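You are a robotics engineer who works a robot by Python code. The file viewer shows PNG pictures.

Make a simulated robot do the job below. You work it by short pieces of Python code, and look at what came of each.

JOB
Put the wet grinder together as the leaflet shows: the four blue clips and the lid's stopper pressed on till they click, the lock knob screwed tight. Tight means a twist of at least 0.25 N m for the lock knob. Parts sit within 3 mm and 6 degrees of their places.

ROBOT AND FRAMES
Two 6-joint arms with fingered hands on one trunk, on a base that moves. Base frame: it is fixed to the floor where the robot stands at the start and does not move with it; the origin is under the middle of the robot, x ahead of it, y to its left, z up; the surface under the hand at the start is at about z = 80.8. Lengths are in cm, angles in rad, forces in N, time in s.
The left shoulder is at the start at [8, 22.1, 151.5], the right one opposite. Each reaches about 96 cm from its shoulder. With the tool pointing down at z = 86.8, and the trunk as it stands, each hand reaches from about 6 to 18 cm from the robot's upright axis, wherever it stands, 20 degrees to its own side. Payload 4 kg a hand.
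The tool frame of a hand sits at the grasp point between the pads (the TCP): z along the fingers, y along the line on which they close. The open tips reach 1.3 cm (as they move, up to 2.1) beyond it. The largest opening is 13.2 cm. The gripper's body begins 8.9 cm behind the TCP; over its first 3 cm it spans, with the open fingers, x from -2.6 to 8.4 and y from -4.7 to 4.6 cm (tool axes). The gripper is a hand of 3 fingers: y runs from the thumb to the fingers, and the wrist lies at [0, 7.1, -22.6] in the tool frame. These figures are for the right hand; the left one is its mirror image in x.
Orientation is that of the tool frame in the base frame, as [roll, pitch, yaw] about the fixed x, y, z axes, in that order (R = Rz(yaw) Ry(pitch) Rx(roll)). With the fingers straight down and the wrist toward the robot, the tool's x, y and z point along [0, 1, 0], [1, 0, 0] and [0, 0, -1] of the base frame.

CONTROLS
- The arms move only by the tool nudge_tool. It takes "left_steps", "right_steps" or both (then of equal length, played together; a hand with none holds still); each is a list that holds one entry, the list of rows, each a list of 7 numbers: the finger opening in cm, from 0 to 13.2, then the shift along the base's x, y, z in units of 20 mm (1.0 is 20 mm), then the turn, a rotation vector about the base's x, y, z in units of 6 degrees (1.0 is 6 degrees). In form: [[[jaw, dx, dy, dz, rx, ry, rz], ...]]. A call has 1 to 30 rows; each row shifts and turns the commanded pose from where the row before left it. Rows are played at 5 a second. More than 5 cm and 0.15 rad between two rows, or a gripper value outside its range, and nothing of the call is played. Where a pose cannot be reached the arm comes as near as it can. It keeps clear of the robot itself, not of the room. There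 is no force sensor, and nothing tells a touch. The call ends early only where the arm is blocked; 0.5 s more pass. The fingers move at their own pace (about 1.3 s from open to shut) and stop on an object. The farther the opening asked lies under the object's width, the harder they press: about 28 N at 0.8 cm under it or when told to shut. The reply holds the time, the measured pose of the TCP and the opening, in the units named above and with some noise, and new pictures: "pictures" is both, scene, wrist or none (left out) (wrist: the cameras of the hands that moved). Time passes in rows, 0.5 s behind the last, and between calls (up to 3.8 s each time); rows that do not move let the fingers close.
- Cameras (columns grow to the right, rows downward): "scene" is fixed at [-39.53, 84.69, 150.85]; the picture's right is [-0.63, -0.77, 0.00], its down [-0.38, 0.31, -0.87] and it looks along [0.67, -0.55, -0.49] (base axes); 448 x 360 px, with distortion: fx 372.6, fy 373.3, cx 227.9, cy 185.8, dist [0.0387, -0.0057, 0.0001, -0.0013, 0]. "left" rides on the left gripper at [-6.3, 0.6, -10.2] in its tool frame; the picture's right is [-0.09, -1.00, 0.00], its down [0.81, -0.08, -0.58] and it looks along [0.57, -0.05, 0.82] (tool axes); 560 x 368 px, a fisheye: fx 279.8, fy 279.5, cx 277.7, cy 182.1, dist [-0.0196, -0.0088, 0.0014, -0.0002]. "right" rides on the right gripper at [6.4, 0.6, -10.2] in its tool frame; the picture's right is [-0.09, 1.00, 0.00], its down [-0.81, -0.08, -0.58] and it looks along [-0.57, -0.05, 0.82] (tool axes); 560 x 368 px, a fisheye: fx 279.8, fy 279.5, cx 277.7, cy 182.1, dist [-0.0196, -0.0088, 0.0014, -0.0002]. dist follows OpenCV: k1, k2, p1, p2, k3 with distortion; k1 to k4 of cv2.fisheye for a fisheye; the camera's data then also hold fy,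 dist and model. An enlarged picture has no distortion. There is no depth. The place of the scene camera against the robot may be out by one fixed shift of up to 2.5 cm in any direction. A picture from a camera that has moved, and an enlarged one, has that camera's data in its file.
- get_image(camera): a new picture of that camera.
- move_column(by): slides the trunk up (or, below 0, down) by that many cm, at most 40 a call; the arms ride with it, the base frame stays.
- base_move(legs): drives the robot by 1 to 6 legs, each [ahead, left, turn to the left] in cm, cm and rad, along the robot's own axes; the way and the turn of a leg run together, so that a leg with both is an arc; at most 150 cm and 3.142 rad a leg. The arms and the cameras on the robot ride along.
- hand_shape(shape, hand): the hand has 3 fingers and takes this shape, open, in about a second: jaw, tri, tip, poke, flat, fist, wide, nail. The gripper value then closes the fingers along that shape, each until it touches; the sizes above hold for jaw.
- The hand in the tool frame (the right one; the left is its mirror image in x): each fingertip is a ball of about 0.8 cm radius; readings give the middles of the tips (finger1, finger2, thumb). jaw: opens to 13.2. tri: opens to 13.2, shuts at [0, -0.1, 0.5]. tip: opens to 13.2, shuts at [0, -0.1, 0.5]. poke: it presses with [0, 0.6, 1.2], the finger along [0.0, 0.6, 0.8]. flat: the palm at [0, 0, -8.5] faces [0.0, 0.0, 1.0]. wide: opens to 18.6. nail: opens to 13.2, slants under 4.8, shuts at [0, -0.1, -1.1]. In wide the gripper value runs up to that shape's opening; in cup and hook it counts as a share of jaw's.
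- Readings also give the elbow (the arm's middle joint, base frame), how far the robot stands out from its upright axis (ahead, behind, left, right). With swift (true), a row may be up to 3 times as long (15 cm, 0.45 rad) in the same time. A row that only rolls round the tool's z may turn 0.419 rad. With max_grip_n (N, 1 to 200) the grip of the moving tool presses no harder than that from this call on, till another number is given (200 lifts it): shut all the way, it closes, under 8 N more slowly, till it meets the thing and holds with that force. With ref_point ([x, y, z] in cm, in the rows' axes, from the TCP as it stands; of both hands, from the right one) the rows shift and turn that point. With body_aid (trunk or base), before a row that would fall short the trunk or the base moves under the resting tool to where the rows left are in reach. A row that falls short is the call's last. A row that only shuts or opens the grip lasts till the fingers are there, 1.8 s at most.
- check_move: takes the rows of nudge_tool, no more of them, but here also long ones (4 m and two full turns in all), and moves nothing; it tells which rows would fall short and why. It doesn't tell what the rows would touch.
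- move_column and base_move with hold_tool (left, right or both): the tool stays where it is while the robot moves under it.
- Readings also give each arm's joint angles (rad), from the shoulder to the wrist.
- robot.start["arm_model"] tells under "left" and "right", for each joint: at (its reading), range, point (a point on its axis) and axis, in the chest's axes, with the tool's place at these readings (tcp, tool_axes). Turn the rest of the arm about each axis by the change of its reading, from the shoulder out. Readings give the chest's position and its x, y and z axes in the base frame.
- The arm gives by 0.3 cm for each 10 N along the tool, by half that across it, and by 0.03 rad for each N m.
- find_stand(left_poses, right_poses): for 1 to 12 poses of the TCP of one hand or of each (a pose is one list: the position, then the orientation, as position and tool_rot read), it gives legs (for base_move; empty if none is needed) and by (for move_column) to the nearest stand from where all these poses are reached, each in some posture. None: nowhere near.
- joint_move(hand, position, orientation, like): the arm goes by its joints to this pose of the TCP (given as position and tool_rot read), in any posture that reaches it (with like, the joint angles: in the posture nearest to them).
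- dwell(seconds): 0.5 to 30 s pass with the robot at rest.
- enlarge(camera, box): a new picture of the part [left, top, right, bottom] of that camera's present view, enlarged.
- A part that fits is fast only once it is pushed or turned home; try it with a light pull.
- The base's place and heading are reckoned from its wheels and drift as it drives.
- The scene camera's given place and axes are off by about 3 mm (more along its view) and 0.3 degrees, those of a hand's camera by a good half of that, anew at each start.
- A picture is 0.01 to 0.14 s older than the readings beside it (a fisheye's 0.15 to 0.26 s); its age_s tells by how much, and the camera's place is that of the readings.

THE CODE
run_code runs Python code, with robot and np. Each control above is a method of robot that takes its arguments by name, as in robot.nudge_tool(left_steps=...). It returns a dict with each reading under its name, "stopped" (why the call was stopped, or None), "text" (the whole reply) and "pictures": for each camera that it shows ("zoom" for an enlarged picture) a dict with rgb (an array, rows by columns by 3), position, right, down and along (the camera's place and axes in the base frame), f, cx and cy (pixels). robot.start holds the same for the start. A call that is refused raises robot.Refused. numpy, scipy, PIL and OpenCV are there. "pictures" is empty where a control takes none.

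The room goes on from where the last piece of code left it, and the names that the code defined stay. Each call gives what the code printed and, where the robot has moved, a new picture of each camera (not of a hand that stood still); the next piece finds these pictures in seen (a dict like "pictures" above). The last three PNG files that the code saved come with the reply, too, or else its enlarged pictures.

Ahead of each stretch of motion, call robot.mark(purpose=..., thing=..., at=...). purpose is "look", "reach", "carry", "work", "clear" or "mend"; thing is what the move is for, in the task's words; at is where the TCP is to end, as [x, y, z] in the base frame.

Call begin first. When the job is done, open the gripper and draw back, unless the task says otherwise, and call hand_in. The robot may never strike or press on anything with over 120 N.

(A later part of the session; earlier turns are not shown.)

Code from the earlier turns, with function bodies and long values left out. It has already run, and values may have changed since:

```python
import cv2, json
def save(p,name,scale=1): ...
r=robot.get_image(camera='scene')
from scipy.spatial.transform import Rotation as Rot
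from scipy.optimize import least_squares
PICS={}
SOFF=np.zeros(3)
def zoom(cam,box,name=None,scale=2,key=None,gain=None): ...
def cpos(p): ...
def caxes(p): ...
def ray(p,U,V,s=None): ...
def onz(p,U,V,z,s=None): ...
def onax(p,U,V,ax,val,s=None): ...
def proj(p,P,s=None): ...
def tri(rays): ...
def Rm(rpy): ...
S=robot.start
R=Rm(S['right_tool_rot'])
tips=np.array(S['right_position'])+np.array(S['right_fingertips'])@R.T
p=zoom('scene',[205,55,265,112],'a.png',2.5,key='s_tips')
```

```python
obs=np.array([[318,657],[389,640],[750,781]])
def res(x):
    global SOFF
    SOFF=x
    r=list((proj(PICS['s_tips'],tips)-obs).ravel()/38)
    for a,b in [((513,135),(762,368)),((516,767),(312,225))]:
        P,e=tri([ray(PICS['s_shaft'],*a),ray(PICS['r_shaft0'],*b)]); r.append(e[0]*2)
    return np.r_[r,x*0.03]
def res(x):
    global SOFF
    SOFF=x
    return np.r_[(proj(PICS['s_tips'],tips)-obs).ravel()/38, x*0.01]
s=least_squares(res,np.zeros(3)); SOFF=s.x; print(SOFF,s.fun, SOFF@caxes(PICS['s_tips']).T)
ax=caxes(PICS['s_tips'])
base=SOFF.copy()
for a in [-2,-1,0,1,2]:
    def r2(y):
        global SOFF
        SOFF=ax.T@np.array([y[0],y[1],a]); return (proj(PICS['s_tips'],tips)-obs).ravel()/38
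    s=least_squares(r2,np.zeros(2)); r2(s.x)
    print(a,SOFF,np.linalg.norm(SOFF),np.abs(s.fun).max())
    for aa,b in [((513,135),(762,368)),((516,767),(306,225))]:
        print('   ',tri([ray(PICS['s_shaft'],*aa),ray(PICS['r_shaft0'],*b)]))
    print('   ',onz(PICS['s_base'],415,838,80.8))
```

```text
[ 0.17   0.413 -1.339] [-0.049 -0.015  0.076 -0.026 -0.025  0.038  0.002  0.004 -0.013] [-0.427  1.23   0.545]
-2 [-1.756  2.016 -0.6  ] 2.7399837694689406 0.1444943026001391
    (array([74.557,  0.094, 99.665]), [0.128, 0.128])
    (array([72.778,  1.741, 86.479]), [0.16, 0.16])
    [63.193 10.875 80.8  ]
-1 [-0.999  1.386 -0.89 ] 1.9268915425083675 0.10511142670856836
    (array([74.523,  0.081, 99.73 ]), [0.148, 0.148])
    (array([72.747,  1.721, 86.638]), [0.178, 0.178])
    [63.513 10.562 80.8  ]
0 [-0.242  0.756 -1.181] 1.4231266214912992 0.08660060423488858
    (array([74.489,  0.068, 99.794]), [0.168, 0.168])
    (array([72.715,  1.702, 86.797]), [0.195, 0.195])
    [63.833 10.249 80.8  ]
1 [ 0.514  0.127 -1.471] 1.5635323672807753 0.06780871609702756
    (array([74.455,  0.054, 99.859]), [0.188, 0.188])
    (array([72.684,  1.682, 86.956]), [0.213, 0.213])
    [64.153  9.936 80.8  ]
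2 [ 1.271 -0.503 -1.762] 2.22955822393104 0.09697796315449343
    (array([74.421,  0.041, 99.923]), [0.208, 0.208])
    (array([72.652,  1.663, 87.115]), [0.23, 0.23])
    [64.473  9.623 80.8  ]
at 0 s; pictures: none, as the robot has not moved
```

```python
SOFF=np.array([0.17,0.413,-1.339])
A=zoom('scene',[72,222,162,296],None,2.5,key='s_frame')
B=zoom('scene',[135,192,210,256],None,2.5,key='s_clips')
C=zoom('scene',[175,185,245,250],None,2.5,key='s_small')
D=zoom('scene',[30,160,130,245],None,2.5,key='s_drum')
E=zoom('scene',[113,170,193,225],None,2.5,key='s_lid')
def vert(p,bot,top,zb):
    P=onz(p,*bot,zb); o,d=ray(p,*top); t=((P-o)[:2]@d[:2])/(d[:2]@d[:2]); return P,(o+t*d)[2]
print('board corner', vert(C,(998,562),(999,537),80.8))
zb=81.6
print('corners',onz(C,999,537,zb),onz(D,69,657,zb),onz(E,686,127,zb))
print('clip block',vert(B,(309,763),(302,685),zb),vert(B,(906,467),(904,394),zb))
print('wiper block',vert(C,(587,560),(586,470),zb),vert(C,(411,440),(408,357),zb))
print('frame corner',vert(A,(238,754),(225,707),zb),vert(A,(1013,362),(1007,315),zb), vert(A,(89,570),(75,525),zb))
def circ(p,pts,z):
    P=np.array([onz(p,*q,z) for q in pts])[:,:2]
    s=least_squares(lambda x:np.linalg.norm(P-x[:2],axis=1)-x[2],[*P.mean(0),1]); return s.x,np.abs(s.fun).max()
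print('drum bottom',circ(D,[(232,800),(330,865),(480,885),(650,862),(880,770),(993,630)],zb))
for z in (94,95,96,97): print('drum top',z,circ(D,[(90,320),(170,425),(400,458),(700,398),(900,265),(932,195),(800,82),(600,67),(300,135)],z))
print('coupler bottom',circ(C,[(240,352),(275,385),(350,398),(400,391)],zb))
for z in (82.4,82.6): print('coupler top',circ(C,[(234,306),(250,262),(310,241),(390,238),(455,263),(473,295),(340,365),(275,352)],z), [onz(C,*q,z) for q in [(249,291),(380,244),(462,309),(331,360)]])
sp=PICS['s_shaft']
for nm,uv in dict(tip=(513,135),shoulder=(515,228),flatbot=(521,402),sqtop=(526,688),sqbot=(526,714)).items():
    o,d=ray(sp,*uv); P=np.array([74.47,0.06]); t=((P-o[:2])@d[:2])/(d[:2]@d[:2]); print(nm,o+t*d)
```

```text
board corner (array([32.343, 20.836, 80.8  ]), np.float64(81.49522212857111))
corners [32.225 20.927 81.6  ] [74.308 70.89  81.6  ] [76.893 23.21  81.6  ]
clip block (array([39.686, 47.642, 81.6  ]), np.float64(83.5918557912996)) (array([40.455, 32.175, 81.6  ]), np.float64(83.5611080258287))
wiper block (array([37.437, 28.71 , 81.6  ]), np.float64(84.05376846417447)) (array([43.871, 28.993, 81.6  ]), np.float64(83.91402788830766))
frame corner (array([36.685, 67.555, 81.6  ]), np.float64(82.92113598714595)) (array([37.629, 48.738, 81.6  ]), np.float64(82.98392132612376)) (array([44.204, 67.919, 81.6  ]), np.float64(82.90276373707567))
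drum bottom (array([64.315, 58.192, 11.149]), np.float64(0.10937637830462776))
drum top 94 (array([67.203, 57.449, 11.531]), np.float64(0.187572295155233))
drum top 95 (array([65.283, 57.947, 11.323]), np.float64(0.18419328394817214))
drum top 96 (array([63.363, 58.445, 11.116]), np.float64(0.18081427264725747))
drum top 97 (array([61.444, 58.943, 10.908]), np.float64(0.17743526125303966))
coupler bottom (array([48.45 , 27.429,  2.784]), np.float64(0.010048496563241027))
coupler top (array([48.763, 27.246,  2.899]), np.float64(0.1610716168298989)) [array([50.585, 28.972, 82.4  ]), array([50.335, 25.285, 82.4  ]), array([46.673, 25.458, 82.4  ]), array([46.83 , 29.167, 82.4  ])]
coupler top (array([48.5  , 27.419,  2.891]), np.float64(0.1605916012836337)) [array([50.317, 29.139, 82.6  ]), array([50.068, 25.463, 82.6  ]), array([46.417, 25.636, 82.6  ]), array([46.573, 29.334, 82.6  ])]
tip [74.365 -0.08  99.793]
shoulder [74.364 -0.081 97.81 ]
flatbot [74.335 -0.12  94.027]
sqtop [74.348 -0.103 87.6  ]
sqbot [74.355 -0.094 87.003]
at 0 s; pictures: 023_zoom.png, 024_zoom.png, 025_zoom.png
```

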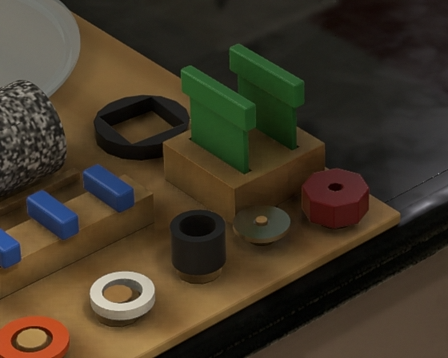

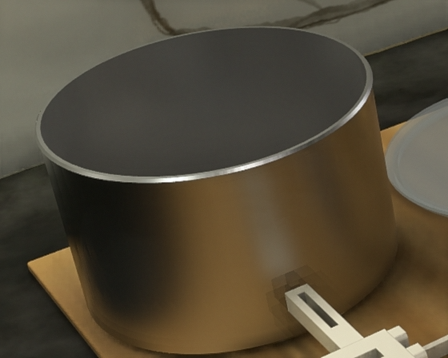

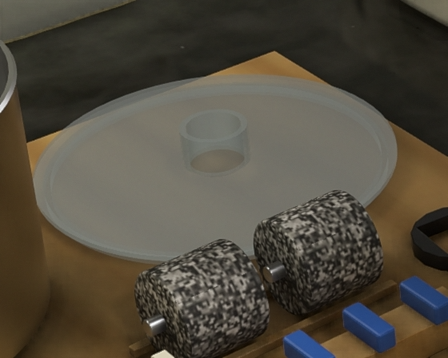

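```python
p=zoom('scene',[0,0,150,110],'a.png',2.5,key='s_cab')
sc=dict(robot.get_image(camera='scene')['pictures']['scene']); sc['cam']='scene'; sc['s']=3; PICS['s0']=sc
print('wall foot',onz(sc,0,632,80.8),onz(sc,440,485,80.8),onz(sc,870,345,80.8))
print('counter edge',onz(sc,50,1050,80.8),onz(sc,730,680,80.8),onz(sc,1200,418,80.8))
for x in (50,55,60,65): print('cab',x,onax(sc,0,20,0,x),onax(sc,343,6,0,x))
sb=PICS['s_base']
print([onz(sb,*q,86.9) for q in [(90,580),(413,748),(824,588)]])
for z in (103,104,105): print(z,[onz(sb,*q,z) for q in [(517,150),(822,245),(962,205),(650,110)]])
print(onz(sb,944,610,81.5))
print('leaflet',onz(sc,1217,330,80.8),'cup',onz(sc,1060,478,80.8))
AM=robot.start['arm_model']
def fk(hand,q,full=False):
    m=AM[hand]; T=np.eye(4); pts=[]
    for i in range(7):
        a=np.array(m['axis'][i]); pt=np.array(m['point'][i])
        pts.append((T@np.r_[pt,1])[:3])
        if np.linalg.norm(a)<.5: continue
        Rr=Rot.from_rotvec(a/np.linalg.norm(a)*(q[i]-m['at'][i])).as_matrix()
        Ti=np.eye(4);Ti[:3,:3]=Rr;Ti[:3,3]=pt-Rr@pt; T=T@Ti
    P=(T@np.r_[m['tcp'],1])[:3]; Rt=T[:3,:3]@np.array(m['tool_axes']).T
    return (P,Rt,np.array(pts)) if full else (P,Rt)
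for h in ('left','right'):
    print(h,fk(h,AM[h]['at']))
    q=np.zeros(7); P,Rt,pts=fk(h,q,True); print(P,Rt,pts)
```

```text
wall foot [89.948 77.01  80.8  ] [92.966 21.43  80.8  ] [ 95.865 -70.604  80.8  ]
counter edge [29.027 86.16  80.8  ] [31.805 20.745 80.8  ] [ 37.991 -84.282  80.8  ]
cab 50 [ 50.     68.094 143.57 ] [ 50.     45.134 143.771]
cab 55 [ 55.     67.142 143.238] [ 55.     42.897 143.45 ]
cab 60 [ 60.     66.19  142.905] [ 60.     40.661 143.129]
cab 65 [ 65.     65.239 142.573] [ 65.     38.425 142.807]
[array([84.242, 13.345, 86.9  ]), array([61.18 , 12.102, 86.9  ]), array([ 62.291, -12.075,  86.9  ])]
103 [array([ 82.108, -10.091, 103.   ]), array([ 62.838, -11.7  , 103.   ]), array([ 62.977, -20.345, 103.   ]), array([ 83.175, -19.161, 103.   ])]
104 [array([ 79.496,  -8.044, 104.   ]), array([ 60.641,  -9.619, 104.   ]), array([ 60.777, -18.078, 104.   ]), array([ 80.541, -16.92 , 104.   ])]
105 [array([ 76.885,  -5.998, 105.   ]), array([ 58.443,  -7.537, 105.   ]), array([ 58.576, -15.811, 105.   ]), array([ 77.906, -14.678, 105.   ])]
[ 65.419 -23.205  81.5  ]
leaflet [  59.031 -128.351   80.8  ] cup [ 38.953 -48.181  80.8  ]
left (array([ 37.33,  80.65, -35.71]), array([[-0.   ,  1.   ,  0.006],
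       [ 1.   ,  0.   ,  0.003],
       [ 0.003,  0.006, -1.   ]]))
[ 16.891  21.946 -93.409] [[-0.     0.764  0.646]
 [ 1.    -0.001  0.002]
 [ 0.002  0.646 -0.764]] [[  7.45   21.72   10.45 ]
 [  7.489  21.751   0.09 ]
 [  7.523  21.776 -11.158]
 [ 11.411  21.826 -37.392]
 [  7.659  21.851 -48.355]
 [  7.737  21.898 -71.611]
 [  7.758  21.911 -78.613]]
right (array([ 67.35,  -6.23, -42.9 ]), array([[-0.   ,  1.   ,  0.002],
       [ 1.   ,  0.   ,  0.003],
       [ 0.003,  0.002, -1.   ]]))
[ 16.887 -22.211 -93.507] [[-0.     0.764  0.646]
 [ 1.    -0.001  0.002]
 [ 0.002  0.646 -0.764]] [[  7.45  -22.44   10.35 ]
 [  7.479 -22.419  -0.01 ]
 [  7.519 -22.399 -11.262]
 [ 11.41  -22.334 -37.495]
 [  7.652 -22.306 -48.456]
 [  7.73  -22.256 -71.713]
 [  7.753 -22.242 -78.713]]
at 0 s; pictures: a.png
```

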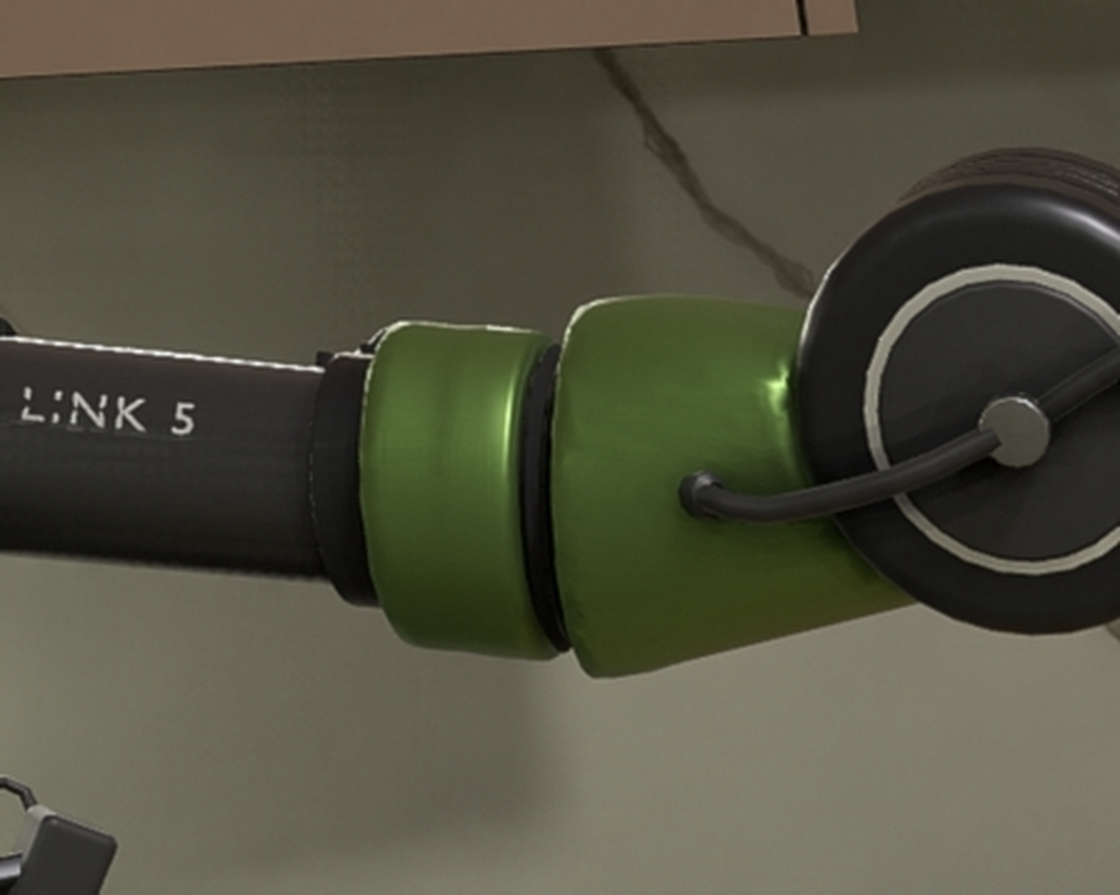

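```python
def Rdown(psi_deg):
    return Rm([np.pi,0,np.pi/2+np.radians(psi_deg)])
IDX=[0,1,3,4,5,6]
def ik(hand,P,Rt,chest,q0=None,heading=0.,all_=False):
    Rc=Rot.from_euler('z',heading).as_matrix()
    Pc=Rc.T@(np.array(P,float)-np.array(chest)); Rtc=Rc.T@Rt
    rng=np.array(AM[hand]['range'])[IDX]; lo=rng[:,0]; hi=rng[:,1]
    def f(x):
        q=np.zeros(7); q[IDX]=x; p,r=fk(hand,q)
        return np.r_[p-Pc,20*Rot.from_matrix(r@Rtc.T).as_rotvec()]
    if q0 is not None: seeds=[np.clip(np.array(q0)[IDX],lo+1e-3,hi-1e-3)]
    else:
        az=np.arctan2(Pc[1]-(22 if hand=='left' else -22),Pc[0]-7.5)*(1 if hand=='left' else -1)
        seeds=[[az,0.9,1.0,a,b,c] for a,b,c in [(0,-1,0),(-1,-1,-2),(1,-1,2),(-1,-1,2),(1,-1,-2),(2,1,0),(-2,1,0),(2,1,2),(-2,1,-2),(2,1,-2),(-2,1,2)]]
    out=[]
    for s0 in seeds:
        s=least_squares(f,np.clip(s0,lo+1e-3,hi-1e-3),bounds=(lo,hi),max_nfev=40)
        q=np.zeros(7); q[IDX]=s.x; e=np.linalg.norm(s.fun)
        if e<0.05 and not any(np.abs(q-o).max()<0.05 for o in out): out.append(q)
        if q0 is not None: return q,e
    return out
import time
t=time.time()
for h in ('left','right'):
  for cz in (135,):
    for psi in (0,45,90,135,180,-135,-90,-45):
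        print(h,cz,psi,[np.round(q[IDX],2).tolist() for q in ik(h,[74.5,0,96],Rdown(psi+3),[0.45,0.3,cz])])
print(time.time()-t)
```

```text
left 135 0 []
left 135 45 []
left 135 90 [[-0.22, 0.99, 0.71, 0.67, -1.5, 1.87], [-0.22, 0.99, 0.71, -2.47, 1.5, -1.27]]
left 135 135 [[-0.28, 0.81, 1.05, 0.31, -1.24, 2.68], [-0.28, 0.81, 1.05, -2.83, 1.24, -0.46]]
left 135 180 [[-0.36, 0.81, 1.06, -0.27, -1.23, -2.72]]
left 135 -135 [[-0.42, 0.97, 0.74, -0.66, -1.49, -1.91], [-0.42, 0.97, 0.74, 2.48, 1.49, 1.23]]
left 135 -90 []
left 135 -45 []
right 135 0 []
right 135 45 []
right 135 90 []
right 135 135 [[-0.41, 0.94, 0.81, -0.63, -1.45, -2.02], [-0.41, 0.94, 0.81, 2.51, 1.45, 1.13]]
right 135 180 [[-0.35, 0.8, 1.08, -0.2, -1.21, -2.84]]
right 135 -135 [[-0.27, 0.83, 1.03, 0.37, -1.27, 2.57], [-0.27, 0.83, 1.03, -2.77, 1.27, -0.58]]
right 135 -90 [[-0.22, 1.03, 0.63, 0.69, -1.53, 1.76], [-0.22, 1.03, 0.63, -2.46, 1.53, -1.38]]
right 135 -45 []
6.859024286270142
at 0 s; pictures: none, as the robot has not moved
```

```python
zb=81.55
def show(n,v): print(n,np.round(np.array(v),2).tolist())
# clips
for z in (84.5,84.7):
    show('clip4',[onz(B,*q,z) for q in [(727,338),(766,319),(857,383),(818,405)]])
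    show('clip1',[onz(B,*q,z) for q in [(282,544),(326,524),(414,598),(371,622)]])
print(vert(B,(375,659),(371,622),83.55))
# stones: near face of stone 1
for y in (45,46,47): show('axle',[onax(B,100,450,1,y),onax(B,398,314,1,y-7)])
for z in (83.0,83.3): 
    print('orange',circ(B,[(502,768),(540,718),(610,705),(680,730),(693,762),(660,808),(580,825),(520,805)],z),circ(B,[(545,765),(597,731),(650,763),(597,797)],z))
    print('white',circ(B,[(744,652),(780,603),(840,591),(895,612),(910,645),(880,688),(820,702),(765,687)],z),circ(B,[(775,647),(828,610),(878,645),(828,680)],z))
print('orange ped',circ(B,[(550,830),(590,848),(640,838),(658,822)],zb),'white ped',circ(B,[(765,708),(790,725),(830,727),(862,712)],zb),'sleeve ped',circ(B,[(970,598),(995,616),(1030,620),(1060,612),(1078,592)],zb))
for z in (84.8,85.2): print('sleeve',circ(B,[(948,478),(975,443),(1020,434),(1070,447),(1089,475),(1060,510),(1015,517),(965,503)],z),circ(B,[(972,475),(1018,447),(1064,473),(1018,501)],z))
for z in (82.8,83.2): print('washer',circ(C,[(583,560),(610,524),(655,514),(705,526),(727,556),(700,590),(650,600),(600,587)],z))
for z in (84,84.5): print('knob',circ(C,[(753,470),(779,435),(836,420),(895,433),(923,467),(898,503),(836,516),(777,503)],z))
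for z in (83.3,84): print('stopper',circ(A,[(274,745),(310,675),(410,644),(490,670),(507,715),(460,780),(370,803),(300,790)],z))
for z in (82.3,82.6): print('lid',circ(E,[(84,460),(180,305),(400,208),(620,186),(850,225),(993,370),(930,515),(400,655),(200,610),(105,535)],z),circ(E,[(458,410),(500,438),(560,440),(610,420),(624,395)],z))
for z in (86,86.5,87): show('hub',[onz(A,*q,z) for q in [(393,281),(581,197),(665,281),(474,372),(481,286),(554,252),(579,277),(504,309)]])
for z in (86,86.5): show('arms',[onz(A,*q,z) for q in [(294,97),(357,68),(797,489),(729,528)]])
print(vert(A,(216,672),(170,500),82.9))
for z in (88.5,89): show('wip',[onz(C,*q,z) for q in [(453,176),(478,164),(639,262),(615,276),(573,121),(597,110),(760,203),(737,215)]])
print(vert(C,(612,432),(608,322),84))
```

```text
clip4 [[43.55, 34.67, 84.5], [43.63, 33.59, 84.5], [40.29, 33.45, 84.5], [40.14, 34.58, 84.5]]
clip1 [[43.02, 46.07, 84.5], [43.06, 45.01, 84.5], [39.66, 44.9, 84.5], [39.51, 45.99, 84.5]]
clip4 [[43.29, 34.83, 84.7], [43.37, 33.75, 84.7], [40.05, 33.61, 84.7], [39.89, 34.74, 84.7]]
clip1 [[42.76, 46.19, 84.7], [42.8, 45.13, 84.7], [39.42, 45.02, 84.7], [39.27, 46.11, 84.7]]
(array([39.527, 45.989, 83.55 ]), np.float64(84.49032677708267))
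axle [[54.06, 45.0, 80.35], [52.5, 38.0, 81.9]]
axle [[51.73, 46.0, 82.08], [50.55, 39.0, 83.34]]
axle [[49.4, 47.0, 83.8], [48.6, 40.0, 84.77]]
orange (array([34.371, 43.952,  1.919]), np.float64(0.0734242538488965)) (array([34.373, 43.945,  1.052]), np.float64(0.002047380192932824))
white (array([34.647, 38.199,  1.801]), np.float64(0.09303115775405724)) (array([34.685, 38.178,  1.125]), np.float64(0.06355071239238996))
orange (array([34.038, 44.137,  1.911]), np.float64(0.073093071412484)) (array([34.04 , 44.131,  1.047]), np.float64(0.0020381454172759828))
white (array([34.313, 38.411,  1.793]), np.float64(0.09261153767429686)) (array([34.351, 38.39 ,  1.12 ]), np.float64(0.06326406486652658))
orange ped (array([34.62 , 43.747,  1.189]), np.float64(0.005480290945775401)) white ped (array([35.033, 38.253,  1.152]), np.float64(0.007307008500003986)) sleeve ped (array([35.299, 32.718,  1.196]), np.float64(0.017863630881264303))
sleeve (array([34.944, 32.999,  1.498]), np.float64(0.05438791013064104)) (array([34.994, 32.979,  0.974]), np.float64(0.0031578246572375734))
sleeve (array([34.484, 33.321,  1.489]), np.float64(0.05405172051908913)) (array([34.535, 33.302,  0.968]), np.float64(0.0031383051042030985))
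washer (array([35.232, 28.47 ,  1.619]), np.float64(0.03166091304315244))
washer (array([34.784, 28.81 ,  1.61 ]), np.float64(0.031471073802728844))
knob (array([33.979, 24.228,  1.895]), np.float64(0.03245126877701798))
knob (array([33.42 , 24.692,  1.881]), np.float64(0.032203590773311364))
stopper (array([33.686, 65.235,  2.333]), np.float64(0.14838868577689635))
stopper (array([32.913, 65.445,  2.308]), np.float64(0.14681988168466775))
lid (array([65.031, 34.225, 11.392]), np.float64(0.24601743901900797)) (array([65.17 , 34.185,  2.053]), np.float64(0.06904154245294247))
lid (array([64.566, 34.453, 11.341]), np.float64(0.24491932670797212)) (array([64.704, 34.412,  2.043]), np.float64(0.068733371754782))
hub [[43.85, 60.37, 86.0], [44.05, 55.8, 86.0], [40.01, 55.69, 86.0], [39.74, 60.3, 86.0], [42.44, 58.93, 86.0], [42.55, 57.15, 86.0], [41.36, 57.11, 86.0], [41.35, 58.88, 86.0]]
hub [[43.19, 60.57, 86.5], [43.39, 56.03, 86.5], [39.39, 55.92, 86.5], [39.11, 60.49, 86.5], [41.79, 59.14, 86.5], [41.9, 57.37, 86.5], [40.72, 57.33, 86.5], [40.72, 59.09, 86.5]]
hub [[42.54, 60.76, 87.0], [42.73, 56.26, 87.0], [38.76, 56.15, 87.0], [38.49, 60.69, 87.0], [41.15, 59.35, 87.0], [41.26, 57.59, 87.0], [40.09, 57.55, 87.0], [40.08, 59.29, 87.0]]
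arms [[51.93, 59.36, 86.0], [52.1, 57.74, 86.0], [31.87, 56.66, 86.0], [31.66, 58.32, 86.0]]
arms [[51.21, 59.56, 86.5], [51.38, 57.96, 86.5], [31.31, 56.88, 86.5], [31.1, 58.53, 86.5]]
(array([37.838, 67.329, 82.9  ]), np.float64(87.59223773581478))
wip [[43.52, 27.75, 88.5], [43.59, 26.99, 88.5], [37.93, 26.71, 88.5], [37.8, 27.47, 88.5], [43.75, 24.15, 88.5], [43.8, 23.41, 88.5], [38.17, 23.07, 88.5], [38.1, 23.79, 88.5]]
wip [[42.84, 28.22, 89.0], [42.91, 27.47, 89.0], [37.29, 27.19, 89.0], [37.17, 27.95, 89.0], [43.07, 24.65, 89.0], [43.12, 23.92, 89.0], [37.54, 23.57, 89.0], [37.47, 24.29, 89.0]]
(array([38.315, 27.273, 84.   ]), np.float64(86.95615305140589))
at 0 s; pictures: none, as the robot has not moved
```

```python
from scipy.spatial.transform import Slerp
ST=dict(robot.start)
CMD={h:dict(P=np.array(ST[h+'_position'],float),R=Rdown(0),jaw=13.2) for h in ('left','right')}
LOG=[]
def meas(h): return np.array(ST[h+'_position'],float),Rm(ST[h+'_tool_rot'])
def psi_of(Rt): return np.degrees(np.arctan2(Rt[1,1],Rt[0,1]))
def upd(r):
    for k,v in r.items():
        if k not in('pictures',): ST[k]=v
    return r
def status(h='left'):
    P,Rt=meas(h); c=CMD[h]
    print(h,'P',P,'err',P-c['P'],'psi %.1f'%psi_of(Rt),'roterr(deg)',np.degrees(Rot.from_matrix(Rt@c['R'].T).as_rotvec()).round(2),'w',ST[h+'_gripper_width'],'q',np.array(ST[h+'_joint angles'])[IDX],'t',ST['clock'],'stopped',ST['stopped'])
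def plan(h,wps,v=4.0,w=0.135,blend=4.0,n=None,acc=3,start=None):
    """wps: list of (P,R or None,jaw or None). returns list of (P,R,jaw), one per row"""
    c=start or CMD[h]; Ps=[c['P']];Rs=[c['R']];Js=[c['jaw']]
    for P,Rt,j in wps:
        Ps.append(Ps[-1] if P is None else np.array(P,float)); Rs.append(Rs[-1] if Rt is None else Rt); Js.append(Js[-1] if j is None else j)
    dP=[];dR=[];dJ=[]
    cost=[max(np.linalg.norm(Ps[i+1]-Ps[i])/v,Rot.from_matrix(Rs[i+1]@Rs[i].T).magnitude()/w,abs(Js[i+1]-Js[i])/2.5,1e-3) for i in range(len(wps))]
    s=np.r_[0,np.cumsum(cost)]; N=600; ss=np.linspace(0,s[-1],N)
    PP=np.array([np.interp(ss,s,np.array(Ps)[:,k]) for k in range(3)]).T
    JJ=np.interp(ss,s,Js); QQ=Slerp(s,Rot.from_matrix(np.array(Rs)))(ss).as_quat()
    for i in range(1,N):
        if QQ[i]@QQ[i-1]<0: QQ[i]*=-1
    X=np.c_[PP,QQ,JJ]
    X0=X.copy()
    for i in range(1,len(wps)):   # round corners
        b=min(blend/v,cost[i-1]*0.5,cost[i]*0.5)
        m=(ss>s[i]-b)&(ss<s[i]+b)
        if m.sum()<2: continue
        g=lambda t:np.array([np.interp(t,ss,X0[:,k]) for k in range(8)])
        a0,a1,a2=g(s[i]-b),g(s[i]),g(s[i]+b); t=((ss[m]-s[i]+b)/(2*b))[:,None]
        X[m]=(1-t)**2*a0+2*t*(1-t)*a1+t*t*a2
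    def prof(n): 
        k=np.arange(n); return np.minimum(1,np.minimum((k+1)/(acc+0.),(n-k)/(acc+0.)))
    if n is None:
        n=1
        while prof(n).sum()<s[-1]-1e-6: n+=1
    vv=prof(n); tt=np.cumsum(vv)/vv.sum()*s[-1]
    out=[]
    for t in tt:
        x=np.array([np.interp(t,ss,X[:,k]) for k in range(8)])
        out.append((x[:3],Rot.from_quat(x[3:7]).as_matrix(),float(np.clip(x[7],0,13.2))))
    return out
def torows(h,poses,start=None):
    c=start or CMD[h]; P,Rt=c['P'],c['R']; rows=[]
    for P2,R2,j in poses:
        rows.append([float(j),*((P2-P)/2).tolist(),*(np.degrees(Rot.from_matrix(R2@Rt.T).as_rotvec())/6).tolist()]); P,Rt=P2,R2
    return rows
def simq(h,poses,chest=None,q=None,verbose=True):
    q=np.array(ST[h+'_joint angles']) if q is None else q; chest=ST['chest position'] if chest is None else chest
    qs=[];es=[]
    for P,Rt,j in poses:
        q,e=ik(h,P,Rt,chest,q0=q); qs.append(q[IDX]); es.append(e)
    qs=np.array(qs)
    if verbose: print(h,'rows',len(poses),'max ik err %.2f'%max(es),'at',int(np.argmax(es)),'\n min',qs.min(0),'\n max',qs.max(0),'\n end',qs[-1])
    return q
def check(left=None,right=None):
    kw={}
    if left: kw['left_steps']=[torows('left',left)[:30]]
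    if right: kw['right_steps']=[torows('right',right)[:30]]
    print(robot.check_move(**kw)['text'])
def run(left=None,right=None,**kw):
    n=len(left or right); r=None
    for a in range(0,n,30):
        k=dict(kw)
        for h,ps in (('left',left),('right',right)):
            if ps: k[h+'_steps']=[torows(h,ps[a:a+30])]
        r=upd(robot.nudge_tool(**k))
        for h,ps in (('left',left),('right',right)):
            if ps:
                P,Rt,j=ps[a:a+30][-1]; CMD[h]=dict(P=P.copy(),R=Rt.copy(),jaw=j)
        if r['stopped']: print('STOPPED',r['text']); break
    for h,ps in (('left',left),('right',right)):
        if ps: status(h)
    return r
rp=plan('right',[([68.3,-12,109.5],Rdown(82),None),([69.5,-19.5,110.5],Rdown(165),None)])
lp=plan('left',[([47,48,112],Rdown(90),8.0)],n=len(rp))
simq('right',rp); simq('left',lp); check(lp,rp)
print(simq('right',rp[-1:],chest=[0.45,0.3,134],q=simq('right',rp,verbose=False)))
```

```text
right rows 24 max ik err 9.44 at 23 
 min [-0.275  1.23   0.035 -0.714 -2.007 -2.684] 
 max [-0.087  1.28   0.096  0.138 -1.033  0.211] 
 end [-0.087  1.28   0.035 -0.296 -1.033 -2.684]
left rows 24 max ik err 12.24 at 23 
 min [ 0.675  1.114  0.035 -0.632 -2.007 -1.152] 
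 max [ 1.004  1.343  0.538  0.56  -1.948  1.039] 
 end [ 0.675  1.205  0.035  0.56  -2.007  1.039]
left hand would fall short: row 1, 2, 3, 4, 5, 6, 7, 8, 9, 10, 11, 12, 13, 14, 15, 16, 17, 19, 20, 21, 22, 23, 24 (row 1: joint 5 at its end (1 is at the shoulder); short by 0.5 cm and 0.017 rad; no clear posture reaches the last pose from here; it does with the base -21.2 cm ahead and 21.2 to the left; with body_aid the robot looks for a place from which the rows are in reach)
right hand would fall short: row 5, 7, 8, 9, 10, 11, 12, 13, 14, 15, 16, 17, 18, 19, 20, 21, 22, 23 (row 5: joint 3, 5 at its end (1 is at the shoulder); short by 0.7 cm and 0.14 rad; another posture of the arm reaches the last pose; with body_aid the robot looks for a place from which the rows are in reach)
left fingertips at the last pose, as now bent (base frame): [[47.9, 55.1, 111.7], [45.5, 55.1, 111.7], [46.7, 40.2, 111.8]]
right fingertips at the last pose, as now bent (base frame): [[61.7, -18.9, 110.2], [62.3, -16.6, 110.2], [76.4, -21.6, 110.3]]
right rows 1 max ik err 0.00 at 0 
 min [-0.081  0.782  1.623 -0.222 -1.736 -2.913] 
 max [-0.081  0.782  1.623 -0.222 -1.736 -2.913] 
 end [-0.081  0.782  1.623 -0.222 -1.736 -2.913]
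[-0.081  0.782  0.     1.623 -0.222 -1.736 -2.913]
at 0 s; pictures: scene
```

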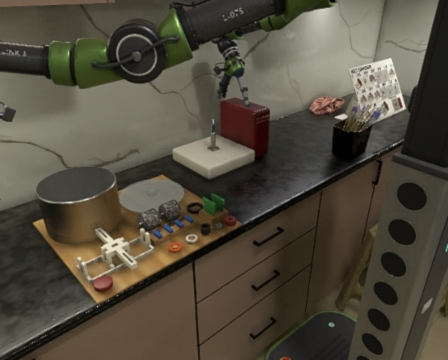

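```python
p=zoom('scene',[250,190,448,360],'a.png',2.5,key='s_floor',gain=0.7)
print('stool foot',onz(sc,1020,930,0),'base edge',[onz(sc,*q,25) for q in [(797,1065),(830,1010),(930,940),(1000,935),(1060,965)]])
print([onz(sc,*q,15) for q in [(797,1065),(830,1010),(930,940),(1000,935),(1060,965)]])
def marg(h,P,Rt,chest,branch=None):
    best=None
    rng=np.array(AM[h]['range'])[IDX]
    Pc=np.array(P)-np.array(chest)
    az=np.arctan2(Pc[1]-(22 if h=='left' else -22),Pc[0]-7.5)*(1 if h=='left' else -1)
    q,e=ik(h,P,Rt,chest,q0=np.array([az,0.9,0,1.0,0.5*branch*(1 if h=='left' else -1),-1.3,2.3*branch*(1 if h=='left' else -1)]))
    return np.round(q[IDX],2).tolist(),round(e,2)
for by,cz in [(-41,122),(-38,128),(-36,130)]:
    print(by,cz)
    for nm,P in [('st1',(48.5,43.5,84.6)),('cl1',(41.4,45.5,84.5)),('-9',(75,-9,97)),('-6',(74.8,-5.9,93.5)),('+9',(74,9,97))]:
        print('  ',nm,marg('left',P,Rdown(183),[0.45,0.3+by,cz],1))
```

```text
stool foot [ 29.723 -45.402   0.   ] base edge [array([22.709, 16.102, 25.   ]), array([25.766,  7.06 , 25.   ]), array([ 25.024, -12.238,  25.   ]), array([ 19.396, -20.629,  25.   ]), array([ 11.04 , -22.727,  25.   ])]
[array([27.694, 10.56 , 15.   ]), array([30.996,  0.792, 15.   ]), array([ 30.195, -20.056,  15.   ]), array([ 24.115, -29.12 ,  15.   ]), array([ 15.088, -31.388,  15.   ])]
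-41 122
   st1 ([1.08, 1.26, 0.21, 0.64, -1.15, 1.94], np.float64(0.01))
   cl1 ([1.18, 1.08, 0.57, 0.63, -1.36, 1.97], np.float64(0.0))
   -9 ([0.16, 0.89, 1.35, 0.09, -1.54, 3.0], np.float64(1.17))
   -6 ([0.21, 0.84, 1.31, 0.11, -1.47, 3.0], np.float64(0.2))
   +9 ([0.44, 1.01, 1.1, 0.25, -1.45, 2.81], np.float64(0.0))
-38 128
   st1 ([1.06, 1.01, 0.55, 0.62, -1.21, 2.02], np.float64(0.0))
   cl1 ([1.16, 0.92, 0.72, 0.63, -1.34, 1.98], np.float64(0.0))
   -9 ([0.12, 0.79, 1.34, 0.09, -1.44, 3.0], np.float64(1.81))
   -6 ([0.17, 0.75, 1.3, 0.1, -1.36, 3.0], np.float64(0.8))
   +9 ([0.39, 0.89, 1.14, 0.22, -1.37, 2.83], np.float64(0.0))
-36 130
   st1 ([1.04, 0.9, 0.69, 0.6, -1.23, 2.05], np.float64(0.0))
   cl1 ([1.15, 0.83, 0.83, 0.63, -1.35, 2.0], np.float64(0.0))
   -9 ([0.09, 0.76, 1.33, 0.08, -1.4, 3.0], np.float64(2.3))
   -6 ([0.14, 0.73, 1.29, 0.1, -1.32, 3.0], np.float64(1.29))
   +9 ([0.37, 0.85, 1.17, 0.21, -1.35, 2.85], np.float64(0.0))
at 0 s; pictures: a.png
```

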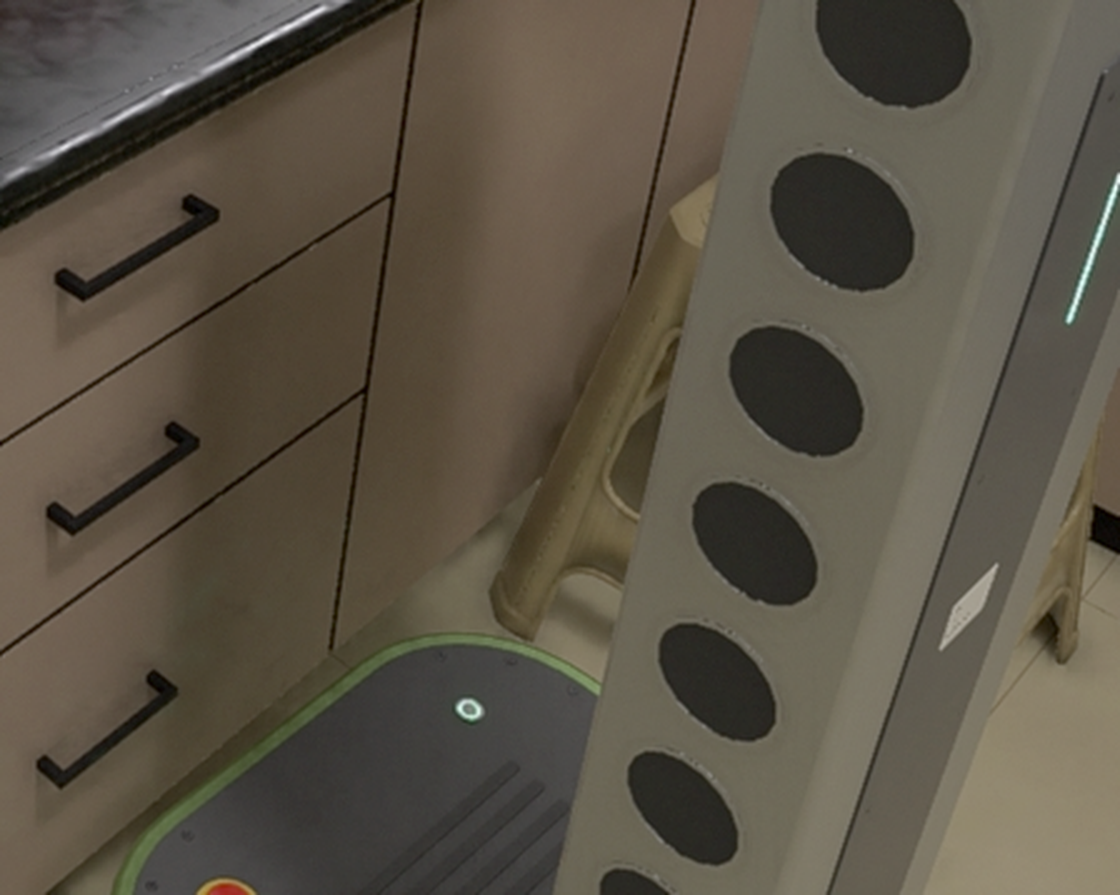

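```python
def chest(): return np.array(ST['chest position'],float)
def jpath(h,P,Rt,jaw,qseed,n=None,acc=3,ch=None):
    ch=chest() if ch is None else ch
    q0=np.array(ST[h+'_joint angles'],float); rng=np.array(AM[h]['range'])
    q0,e0=ik(h,CMD[h]['P'],CMD[h]['R'],ch,q0=q0)
    q1,e=ik(h,P,Rt,ch,q0=np.array(qseed)); print(h,'goal',q1[IDX],e,'start err',e0)
    if n is None: n=24
    k=np.arange(n); vv=np.minimum(1,np.minimum((k+1)/acc,(n-k)/acc)); tt=np.cumsum(vv)/vv.sum()
    out=[];W=[]
    for t in tt:
        p,r,pts=fk(h,q0+(q1-q0)*t,True); out.append((p+ch,r,CMD[h]['jaw']+(jaw-CMD[h]['jaw'])*t)); W.append(np.r_[pts[5]+ch,pts[3]+ch])
    out[-1]=(np.array(P,float),Rt,jaw)
    rows=np.array(torows(h,out)); print('max step cm %.2f rad %.3f'%(np.linalg.norm(rows[:,1:4],axis=1).max()*2,np.radians(np.linalg.norm(rows[:,4:],axis=1).max()*6)))
    return out,np.array(W)
rp,W=jpath('right',[69.5,-19.5,110.5],Rdown(165),13.2,[-.08,1,0,1,-.2,-1.3,-2.8],n=26)
print(np.c_[[p[0] for p in rp],W,[np.degrees(np.arccos(-p[1][2,2])) for p in rp]][::3])
lp,W=jpath('left',[46,38,110],Rdown(115),8.0,[.5,.7,0,1.3,.5,-1.6,1.8],n=26)
print(np.c_[[p[0] for p in lp],W,[np.degrees(np.arccos(-p[1][2,2])) for p in lp]][::3])
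check(lp,rp)
```

```text
right goal [-0.08   0.538  1.489 -0.224 -1.367 -2.831] 2.9537728025705075e-14 start err 0.16411797142056503
max step cm 1.93 rad 0.134
[[ 68.497  -5.543 107.965  74.996  -5.952 130.69   43.417 -13.563 142.058   2.145]
 [ 71.798  -3.826 107.327  75.23   -7.138 130.48   42.758 -14.36  139.305  15.779]
 [ 74.025  -2.543 107.555  74.992  -8.573 130.392  41.755 -15.275 136.294  27.938]
 [ 74.677  -2.262 108.156  74.222 -10.083 130.46   40.48  -16.192 133.394  35.777]
 [ 74.089  -3.217 108.624  72.923 -11.638 130.682  38.943 -17.094 130.627  38.492]
 [ 72.81   -5.524 108.765  71.103 -13.205 131.057  37.154 -17.965 128.013  35.757]
 [ 71.41   -9.16  108.764  68.775 -14.753 131.581  35.129 -18.789 125.571  27.873]
 [ 70.28  -13.938 109.124  65.955 -16.252 132.25   32.883 -19.551 123.319  15.628]
 [ 69.575 -18.858 110.277  63.055 -17.518 132.961  30.716 -20.167 121.49    1.864]]
left goal [ 0.565  0.154  2.019  0.814 -2.007  1.905] 2.1855486326534725 start err 1.062170295320067e-11
max step cm 3.33 rad 0.117
[[ 38.88   81.121 114.818  45.49   80.794 137.517  26.967  51.801 138.384   1.71 ]
 [ 44.256  80.26  112.547  47.395  77.548 135.824  27.473  49.508 134.669  14.39 ]
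 [ 48.924  78.039 110.97   48.887  73.374 134.148  27.54   46.597 130.724  25.291]
 [ 51.989  74.419 109.928  49.637  68.756 132.762  27.041  43.426 127.083  31.989]
 [ 53.522  69.393 109.069  49.606  63.818 131.708  25.959  40.097 123.801  34.046]
 [ 53.689  63.007 108.306  48.776  58.689 131.025  24.294  36.711 120.924  31.486]
 [ 52.61   55.379 107.82   47.152  53.497 130.747  22.066  33.372 118.495  24.826]
 [ 50.275  46.757 107.964  44.759  48.37  130.898  19.311  30.178 116.551  14.963]
 [ 47.038  38.597 108.937  42.023  43.967 131.41   16.462  27.537 115.252   4.935]]
left hand would fall short: row 26 (row 26: joint 5 at its end (1 is at the shoulder); short by 1.6 cm and 0.105 rad; no clear posture reaches the last pose from here; it does with the base 0.0 cm ahead and 10.0 to the left; it does with the tool turned by [0.244, -0.087, 0.0] rad about the base axes; with body_aid the robot looks for a place from which the rows are in reach)
right hand would fall short: row 6, 8, 9, 10, 11, 12, 13, 14, 15, 16, 17, 18, 19, 20, 21, 22, 23, 24, 25 (row 6: joint 3 at its end (1 is at the shoulder); short by 0.7 cm and 0.14 rad; another posture of the arm reaches the last pose; with body_aid the robot looks for a place from which the rows are in reach)
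left fingertips at the last pose, as now bent (base frame): [[43.7, 45.0, 109.6], [41.6, 44.0, 109.6], [48.9, 31.0, 109.7]]
right fingertips at the last pose, as now bent (base frame): [[61.7, -18.9, 110.1], [62.3, -16.6, 110.2], [76.4, -21.6, 110.3]]
at 0 s; pictures: scene
```

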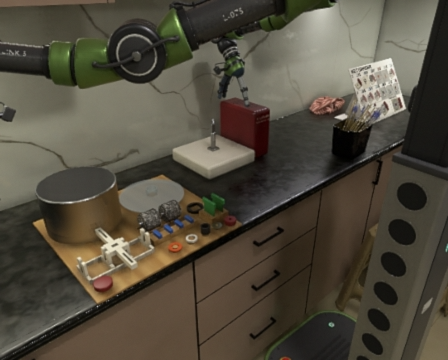

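```python
def tipsof(P,Rt,w=13.2):
    return P+np.array([[1.2,w/2+.8,.5],[-1.2,w/2+.8,.5],[0,-w/2-.8,.4]])@Rt.T
q0=np.array(ST['right_joint angles']); q1,e=ik('right',[69.5,-19.5,122],Rdown(165),chest(),q0=np.array([-.08,1,0,1,-.2,-1.3,-2.8])); print(q1,e); qR=q1
for t in np.linspace(0,1,11):
    p,r,pts=fk('right',q0+(q1-q0)*t,True); T=tipsof(p+chest(),r); print(round(t,1),T[np.argmin(T[:,2])],pts[5]+chest())
lp,W=jpath('left',[48,38,113.5],Rdown(140),8.0,[.5,.7,0,1.3,.5,-1.6,2.2],n=26)
print(np.c_[[p[0] for p in lp],W,[tipsof(*p)[:,2].min() for p in lp]][::3])
check(lp)
```

```text
[-0.081  0.683  0.     1.605 -0.219 -1.621 -2.887] 1.7975997916196753e-12
0.0 [ 75.14   -7.162 107.996] [ 74.812  -5.997 131.055]
0.1 [ 64.43   -5.741 107.472] [ 75.699  -6.894 132.134]
0.2 [ 67.977  -5.814 107.544] [ 76.128  -7.907 133.345]
0.3 [ 70.907  -6.261 108.165] [ 76.086  -9.018 134.661]
0.4 [ 73.208  -7.142 109.195] [ 75.568 -10.205 136.057]
0.5 [ 74.923  -8.487 110.529] [ 74.572 -11.446 137.503]
0.6 [ 76.119 -10.303 112.112] [ 73.1   -12.718 138.974]
0.7 [ 76.868 -12.568 113.948] [ 71.16  -13.999 140.441]
0.8 [ 77.213 -15.231 116.088] [ 68.763 -15.267 141.878]
0.9 [ 77.156 -18.215 118.612] [ 65.926 -16.498 143.259]
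1.0 [ 62.663 -16.426 121.5  ] [ 62.667 -17.671 144.558]
left goal [ 0.534  0.229  2.073  0.706 -1.934  2.296] 7.234083343073271e-14 start err 1.062170295320067e-11
max step cm 3.56 rad 0.135
[[ 38.914  81.241 114.918  45.523  80.791 137.615  26.987  51.805 138.421 114.361]
 [ 44.508  81.301 113.572  47.685  77.504 136.691  27.67   49.56  134.984 111.655]
 [ 49.244  79.918 113.152  49.442  73.256 135.836  27.97   46.743 131.314 109.832]
 [ 52.205  76.843 113.138  50.417  68.538 135.202  27.741  43.702 127.896 108.979]
 [ 53.588  72.04  112.984  50.561  63.479 134.812  26.964  40.527 124.772 108.765]
 [ 53.735  65.55  112.553  49.844  58.214 134.688  25.636  37.312 121.982 108.99 ]
 [ 52.892  57.496 112.127  48.262  52.881 134.847  23.769  34.15  119.56  109.655]
 [ 51.061  48.147 112.251  45.828  47.616 135.302  21.393  31.131 117.537 110.939]
 [ 48.411  39.146 113.291  42.982  43.102 135.961  18.888  28.638 116.095 112.809]]
every row is in reach
left fingertips at the last pose, as now bent (base frame): [[42.9, 43.5, 113.1], [41.3, 41.6, 113.1], [53.5, 33.0, 113.2]]
at 0 s; pictures: scene
```

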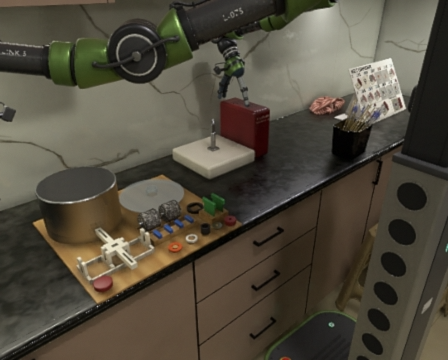

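```python
q1,e=ik('right',[69.5,-19.5,114],Rdown(165),chest(),q0=qR); 
for t in np.linspace(0,1,11):
    p,r,pts=fk('right',q0+(q1-q0)*t,True); T=tipsof(p+chest(),r); print(round(t,1),T[np.argmin(T[:,2])],end='; ')
print()
robot.mark(purpose='clear',thing='room over the shaft',at=[69.5,-19.5,114])
r=upd(robot.joint_move(hand='right',position=[69.5,-19.5,114],orientation=Rot.from_matrix(Rdown(165)).as_euler('xyz').tolist(),like=q1.tolist()))
CMD['right']=dict(P=np.array([69.5,-19.5,114.]),R=Rdown(165),jaw=13.2); status('right')
robot.mark(purpose='reach',thing='black coupler',at=[48,38,113.5])
r=run(left=lp)
print(r['text'])
```

```text
0.0 [ 75.14   -7.162 107.996]; 0.1 [ 64.148  -5.809 106.499]; 0.2 [ 67.476  -5.936 105.578]; 0.3 [ 70.249  -6.42  105.214]; 0.4 [ 72.456  -7.316 105.288]; 0.5 [ 74.137  -8.659 105.714]; 0.6 [ 75.359 -10.458 106.456]; 0.7 [ 76.195 -12.694 107.534]; 0.8 [ 76.693 -15.322 109.017]; 0.9 [ 76.859 -18.264 111.005]; 1.0 [ 62.663 -16.426 113.5  ]; 
right P [ 69.46 -19.53 113.96] err [-0.04 -0.03 -0.04] psi 165.0 roterr(deg) [ 0.06 -0.23  0.03] w 13.19 q [-0.077  0.565  1.56  -0.215 -1.454 -2.85 ] t 4.7 stopped None
left P [ 47.9   37.96 113.63] err [-0.1  -0.04  0.13] psi 139.8 roterr(deg) [ 0.18  0.12 -0.18] w 8.09 q [ 0.536  0.223  2.098  0.71  -1.948  2.3  ] t 11.0 stopped None
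clock: 11.0
left_position: [47.9, 37.96, 113.63]
left_tool_rot: [3.138, 0.001, -2.272]
left_gripper_width: 8.09
left_shape: jaw
left_fingertips: [[-1.15, 4.75, 0.63], [1.21, 4.82, 0.6], [-0.04, -4.84, 0.46]]
left_joint angles: [0.536, 0.223, 0.0, 2.098, 0.71, -1.948, 2.3]
left_elbow: [18.35, 27.92, 115.92]
right_position: [69.44, -19.58, 113.94]
right_tool_rot: [-3.138, 0.002, -1.832]
right_gripper_width: 13.19
right_shape: jaw
right_fingertips: [[1.15, 7.4, 0.49], [-1.22, 7.33, 0.47], [0.04, -7.53, 0.43]]
right_joint angles: [-0.079, 0.565, 0.0, 1.559, -0.216, -1.454, -2.848]
right_elbow: [31.13, -20.09, 121.83]
left joints allow a turn about the tool's z of: [0.0, -0.873]
trunk travel left (down, up): [-76.7, 7.3]
robot x, y, heading: [-0.09, -0.07, 0.001]
stands out: [78.1, 29.0, 48.4, 29.7]
chest position: [0.42, 0.1, 151.66]
chest axes: [[1.0, 0.0, -0.0028], [0.0, 1.0, -0.0006], [0.0028, 0.0006, 1.0]]
at 11 s; pictures: scene, right, left
```

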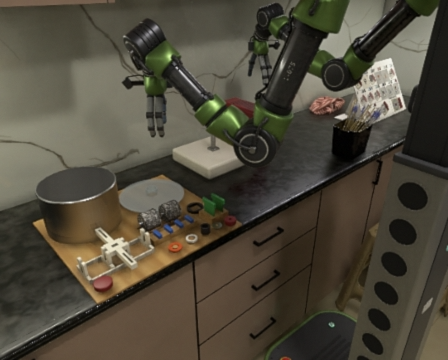

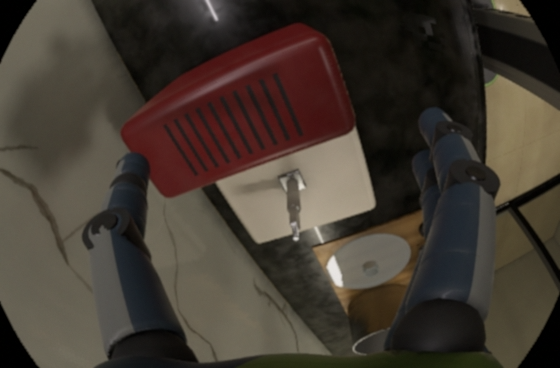

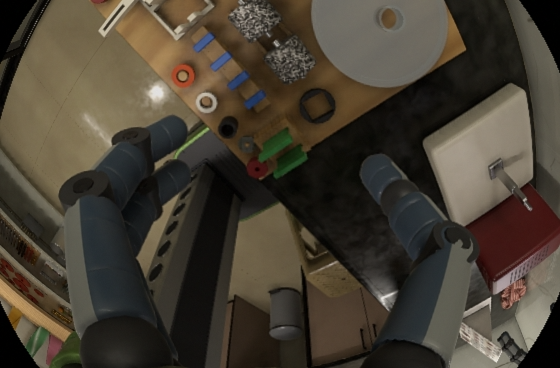

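```python
def full(cam,key=None,name=None,scale=2):
    p=dict(robot.get_image(camera=cam)['pictures'][cam]); p['cam']=cam; p['s']=scale
    if key: PICS[key]=p
    if name: save(p,name,scale)
    return p
def zoomat(cam,P,half,key,name=None,scale=2,gain=None):
    p=full(cam); u,v=proj(p,P,1); d=np.linalg.norm(np.array(P)-cpos(p)); h=max(half/d*p['f'],12)
    H,Wd=p['rgb'].shape[:2]
    box=[max(0,u-h),max(0,v-h),min(Wd,u+h),min(H,v+h)]
    q=zoom(cam,box,name,scale,key,gain)
    if cam!='scene': q['tool']=meas(cam); q['cmd']=(CMD[cam]['P'].copy(),CMD[cam]['R'].copy())
    return q
zoomat('left',[48.5,27.4,82.4],5,'L1_coup','a.png',gain=0.6)
zoomat('left',[38,27,84],7,'L1_small','b.png',gain=0.7)
zoomat('right',[74.5,0,93],6,'R1_shaft','c.png')
zoomat('left',[74.5,0,93],8,'L1_shaft')
zoomat('left',[38,41,84],8,'L1_clips')
zoomat('left',[48,40,84],8,'L1_stones')
zoomat('left',[65,34,84],13,'L1_lid')
for k in ('L1_coup','L1_small','R1_shaft'): print({a:b for a,b in PICS[k].items() if a in('position','along','f')})
```

```text
{'position': array([ 51.36,  43.05, 123.92]), 'along': array([-0.332, -0.47 , -0.818]), 'f': 2089.1}
{'position': array([ 51.36,  43.05, 123.92]), 'along': array([-0.332, -0.47 , -0.818]), 'f': 1722.9}
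{'position': array([ 67.38, -25.52, 124.05]), 'along': array([ 0.202,  0.541, -0.817]), 'f': 1851.1}
at 11 s; pictures: a.png, b.png, c.png
```

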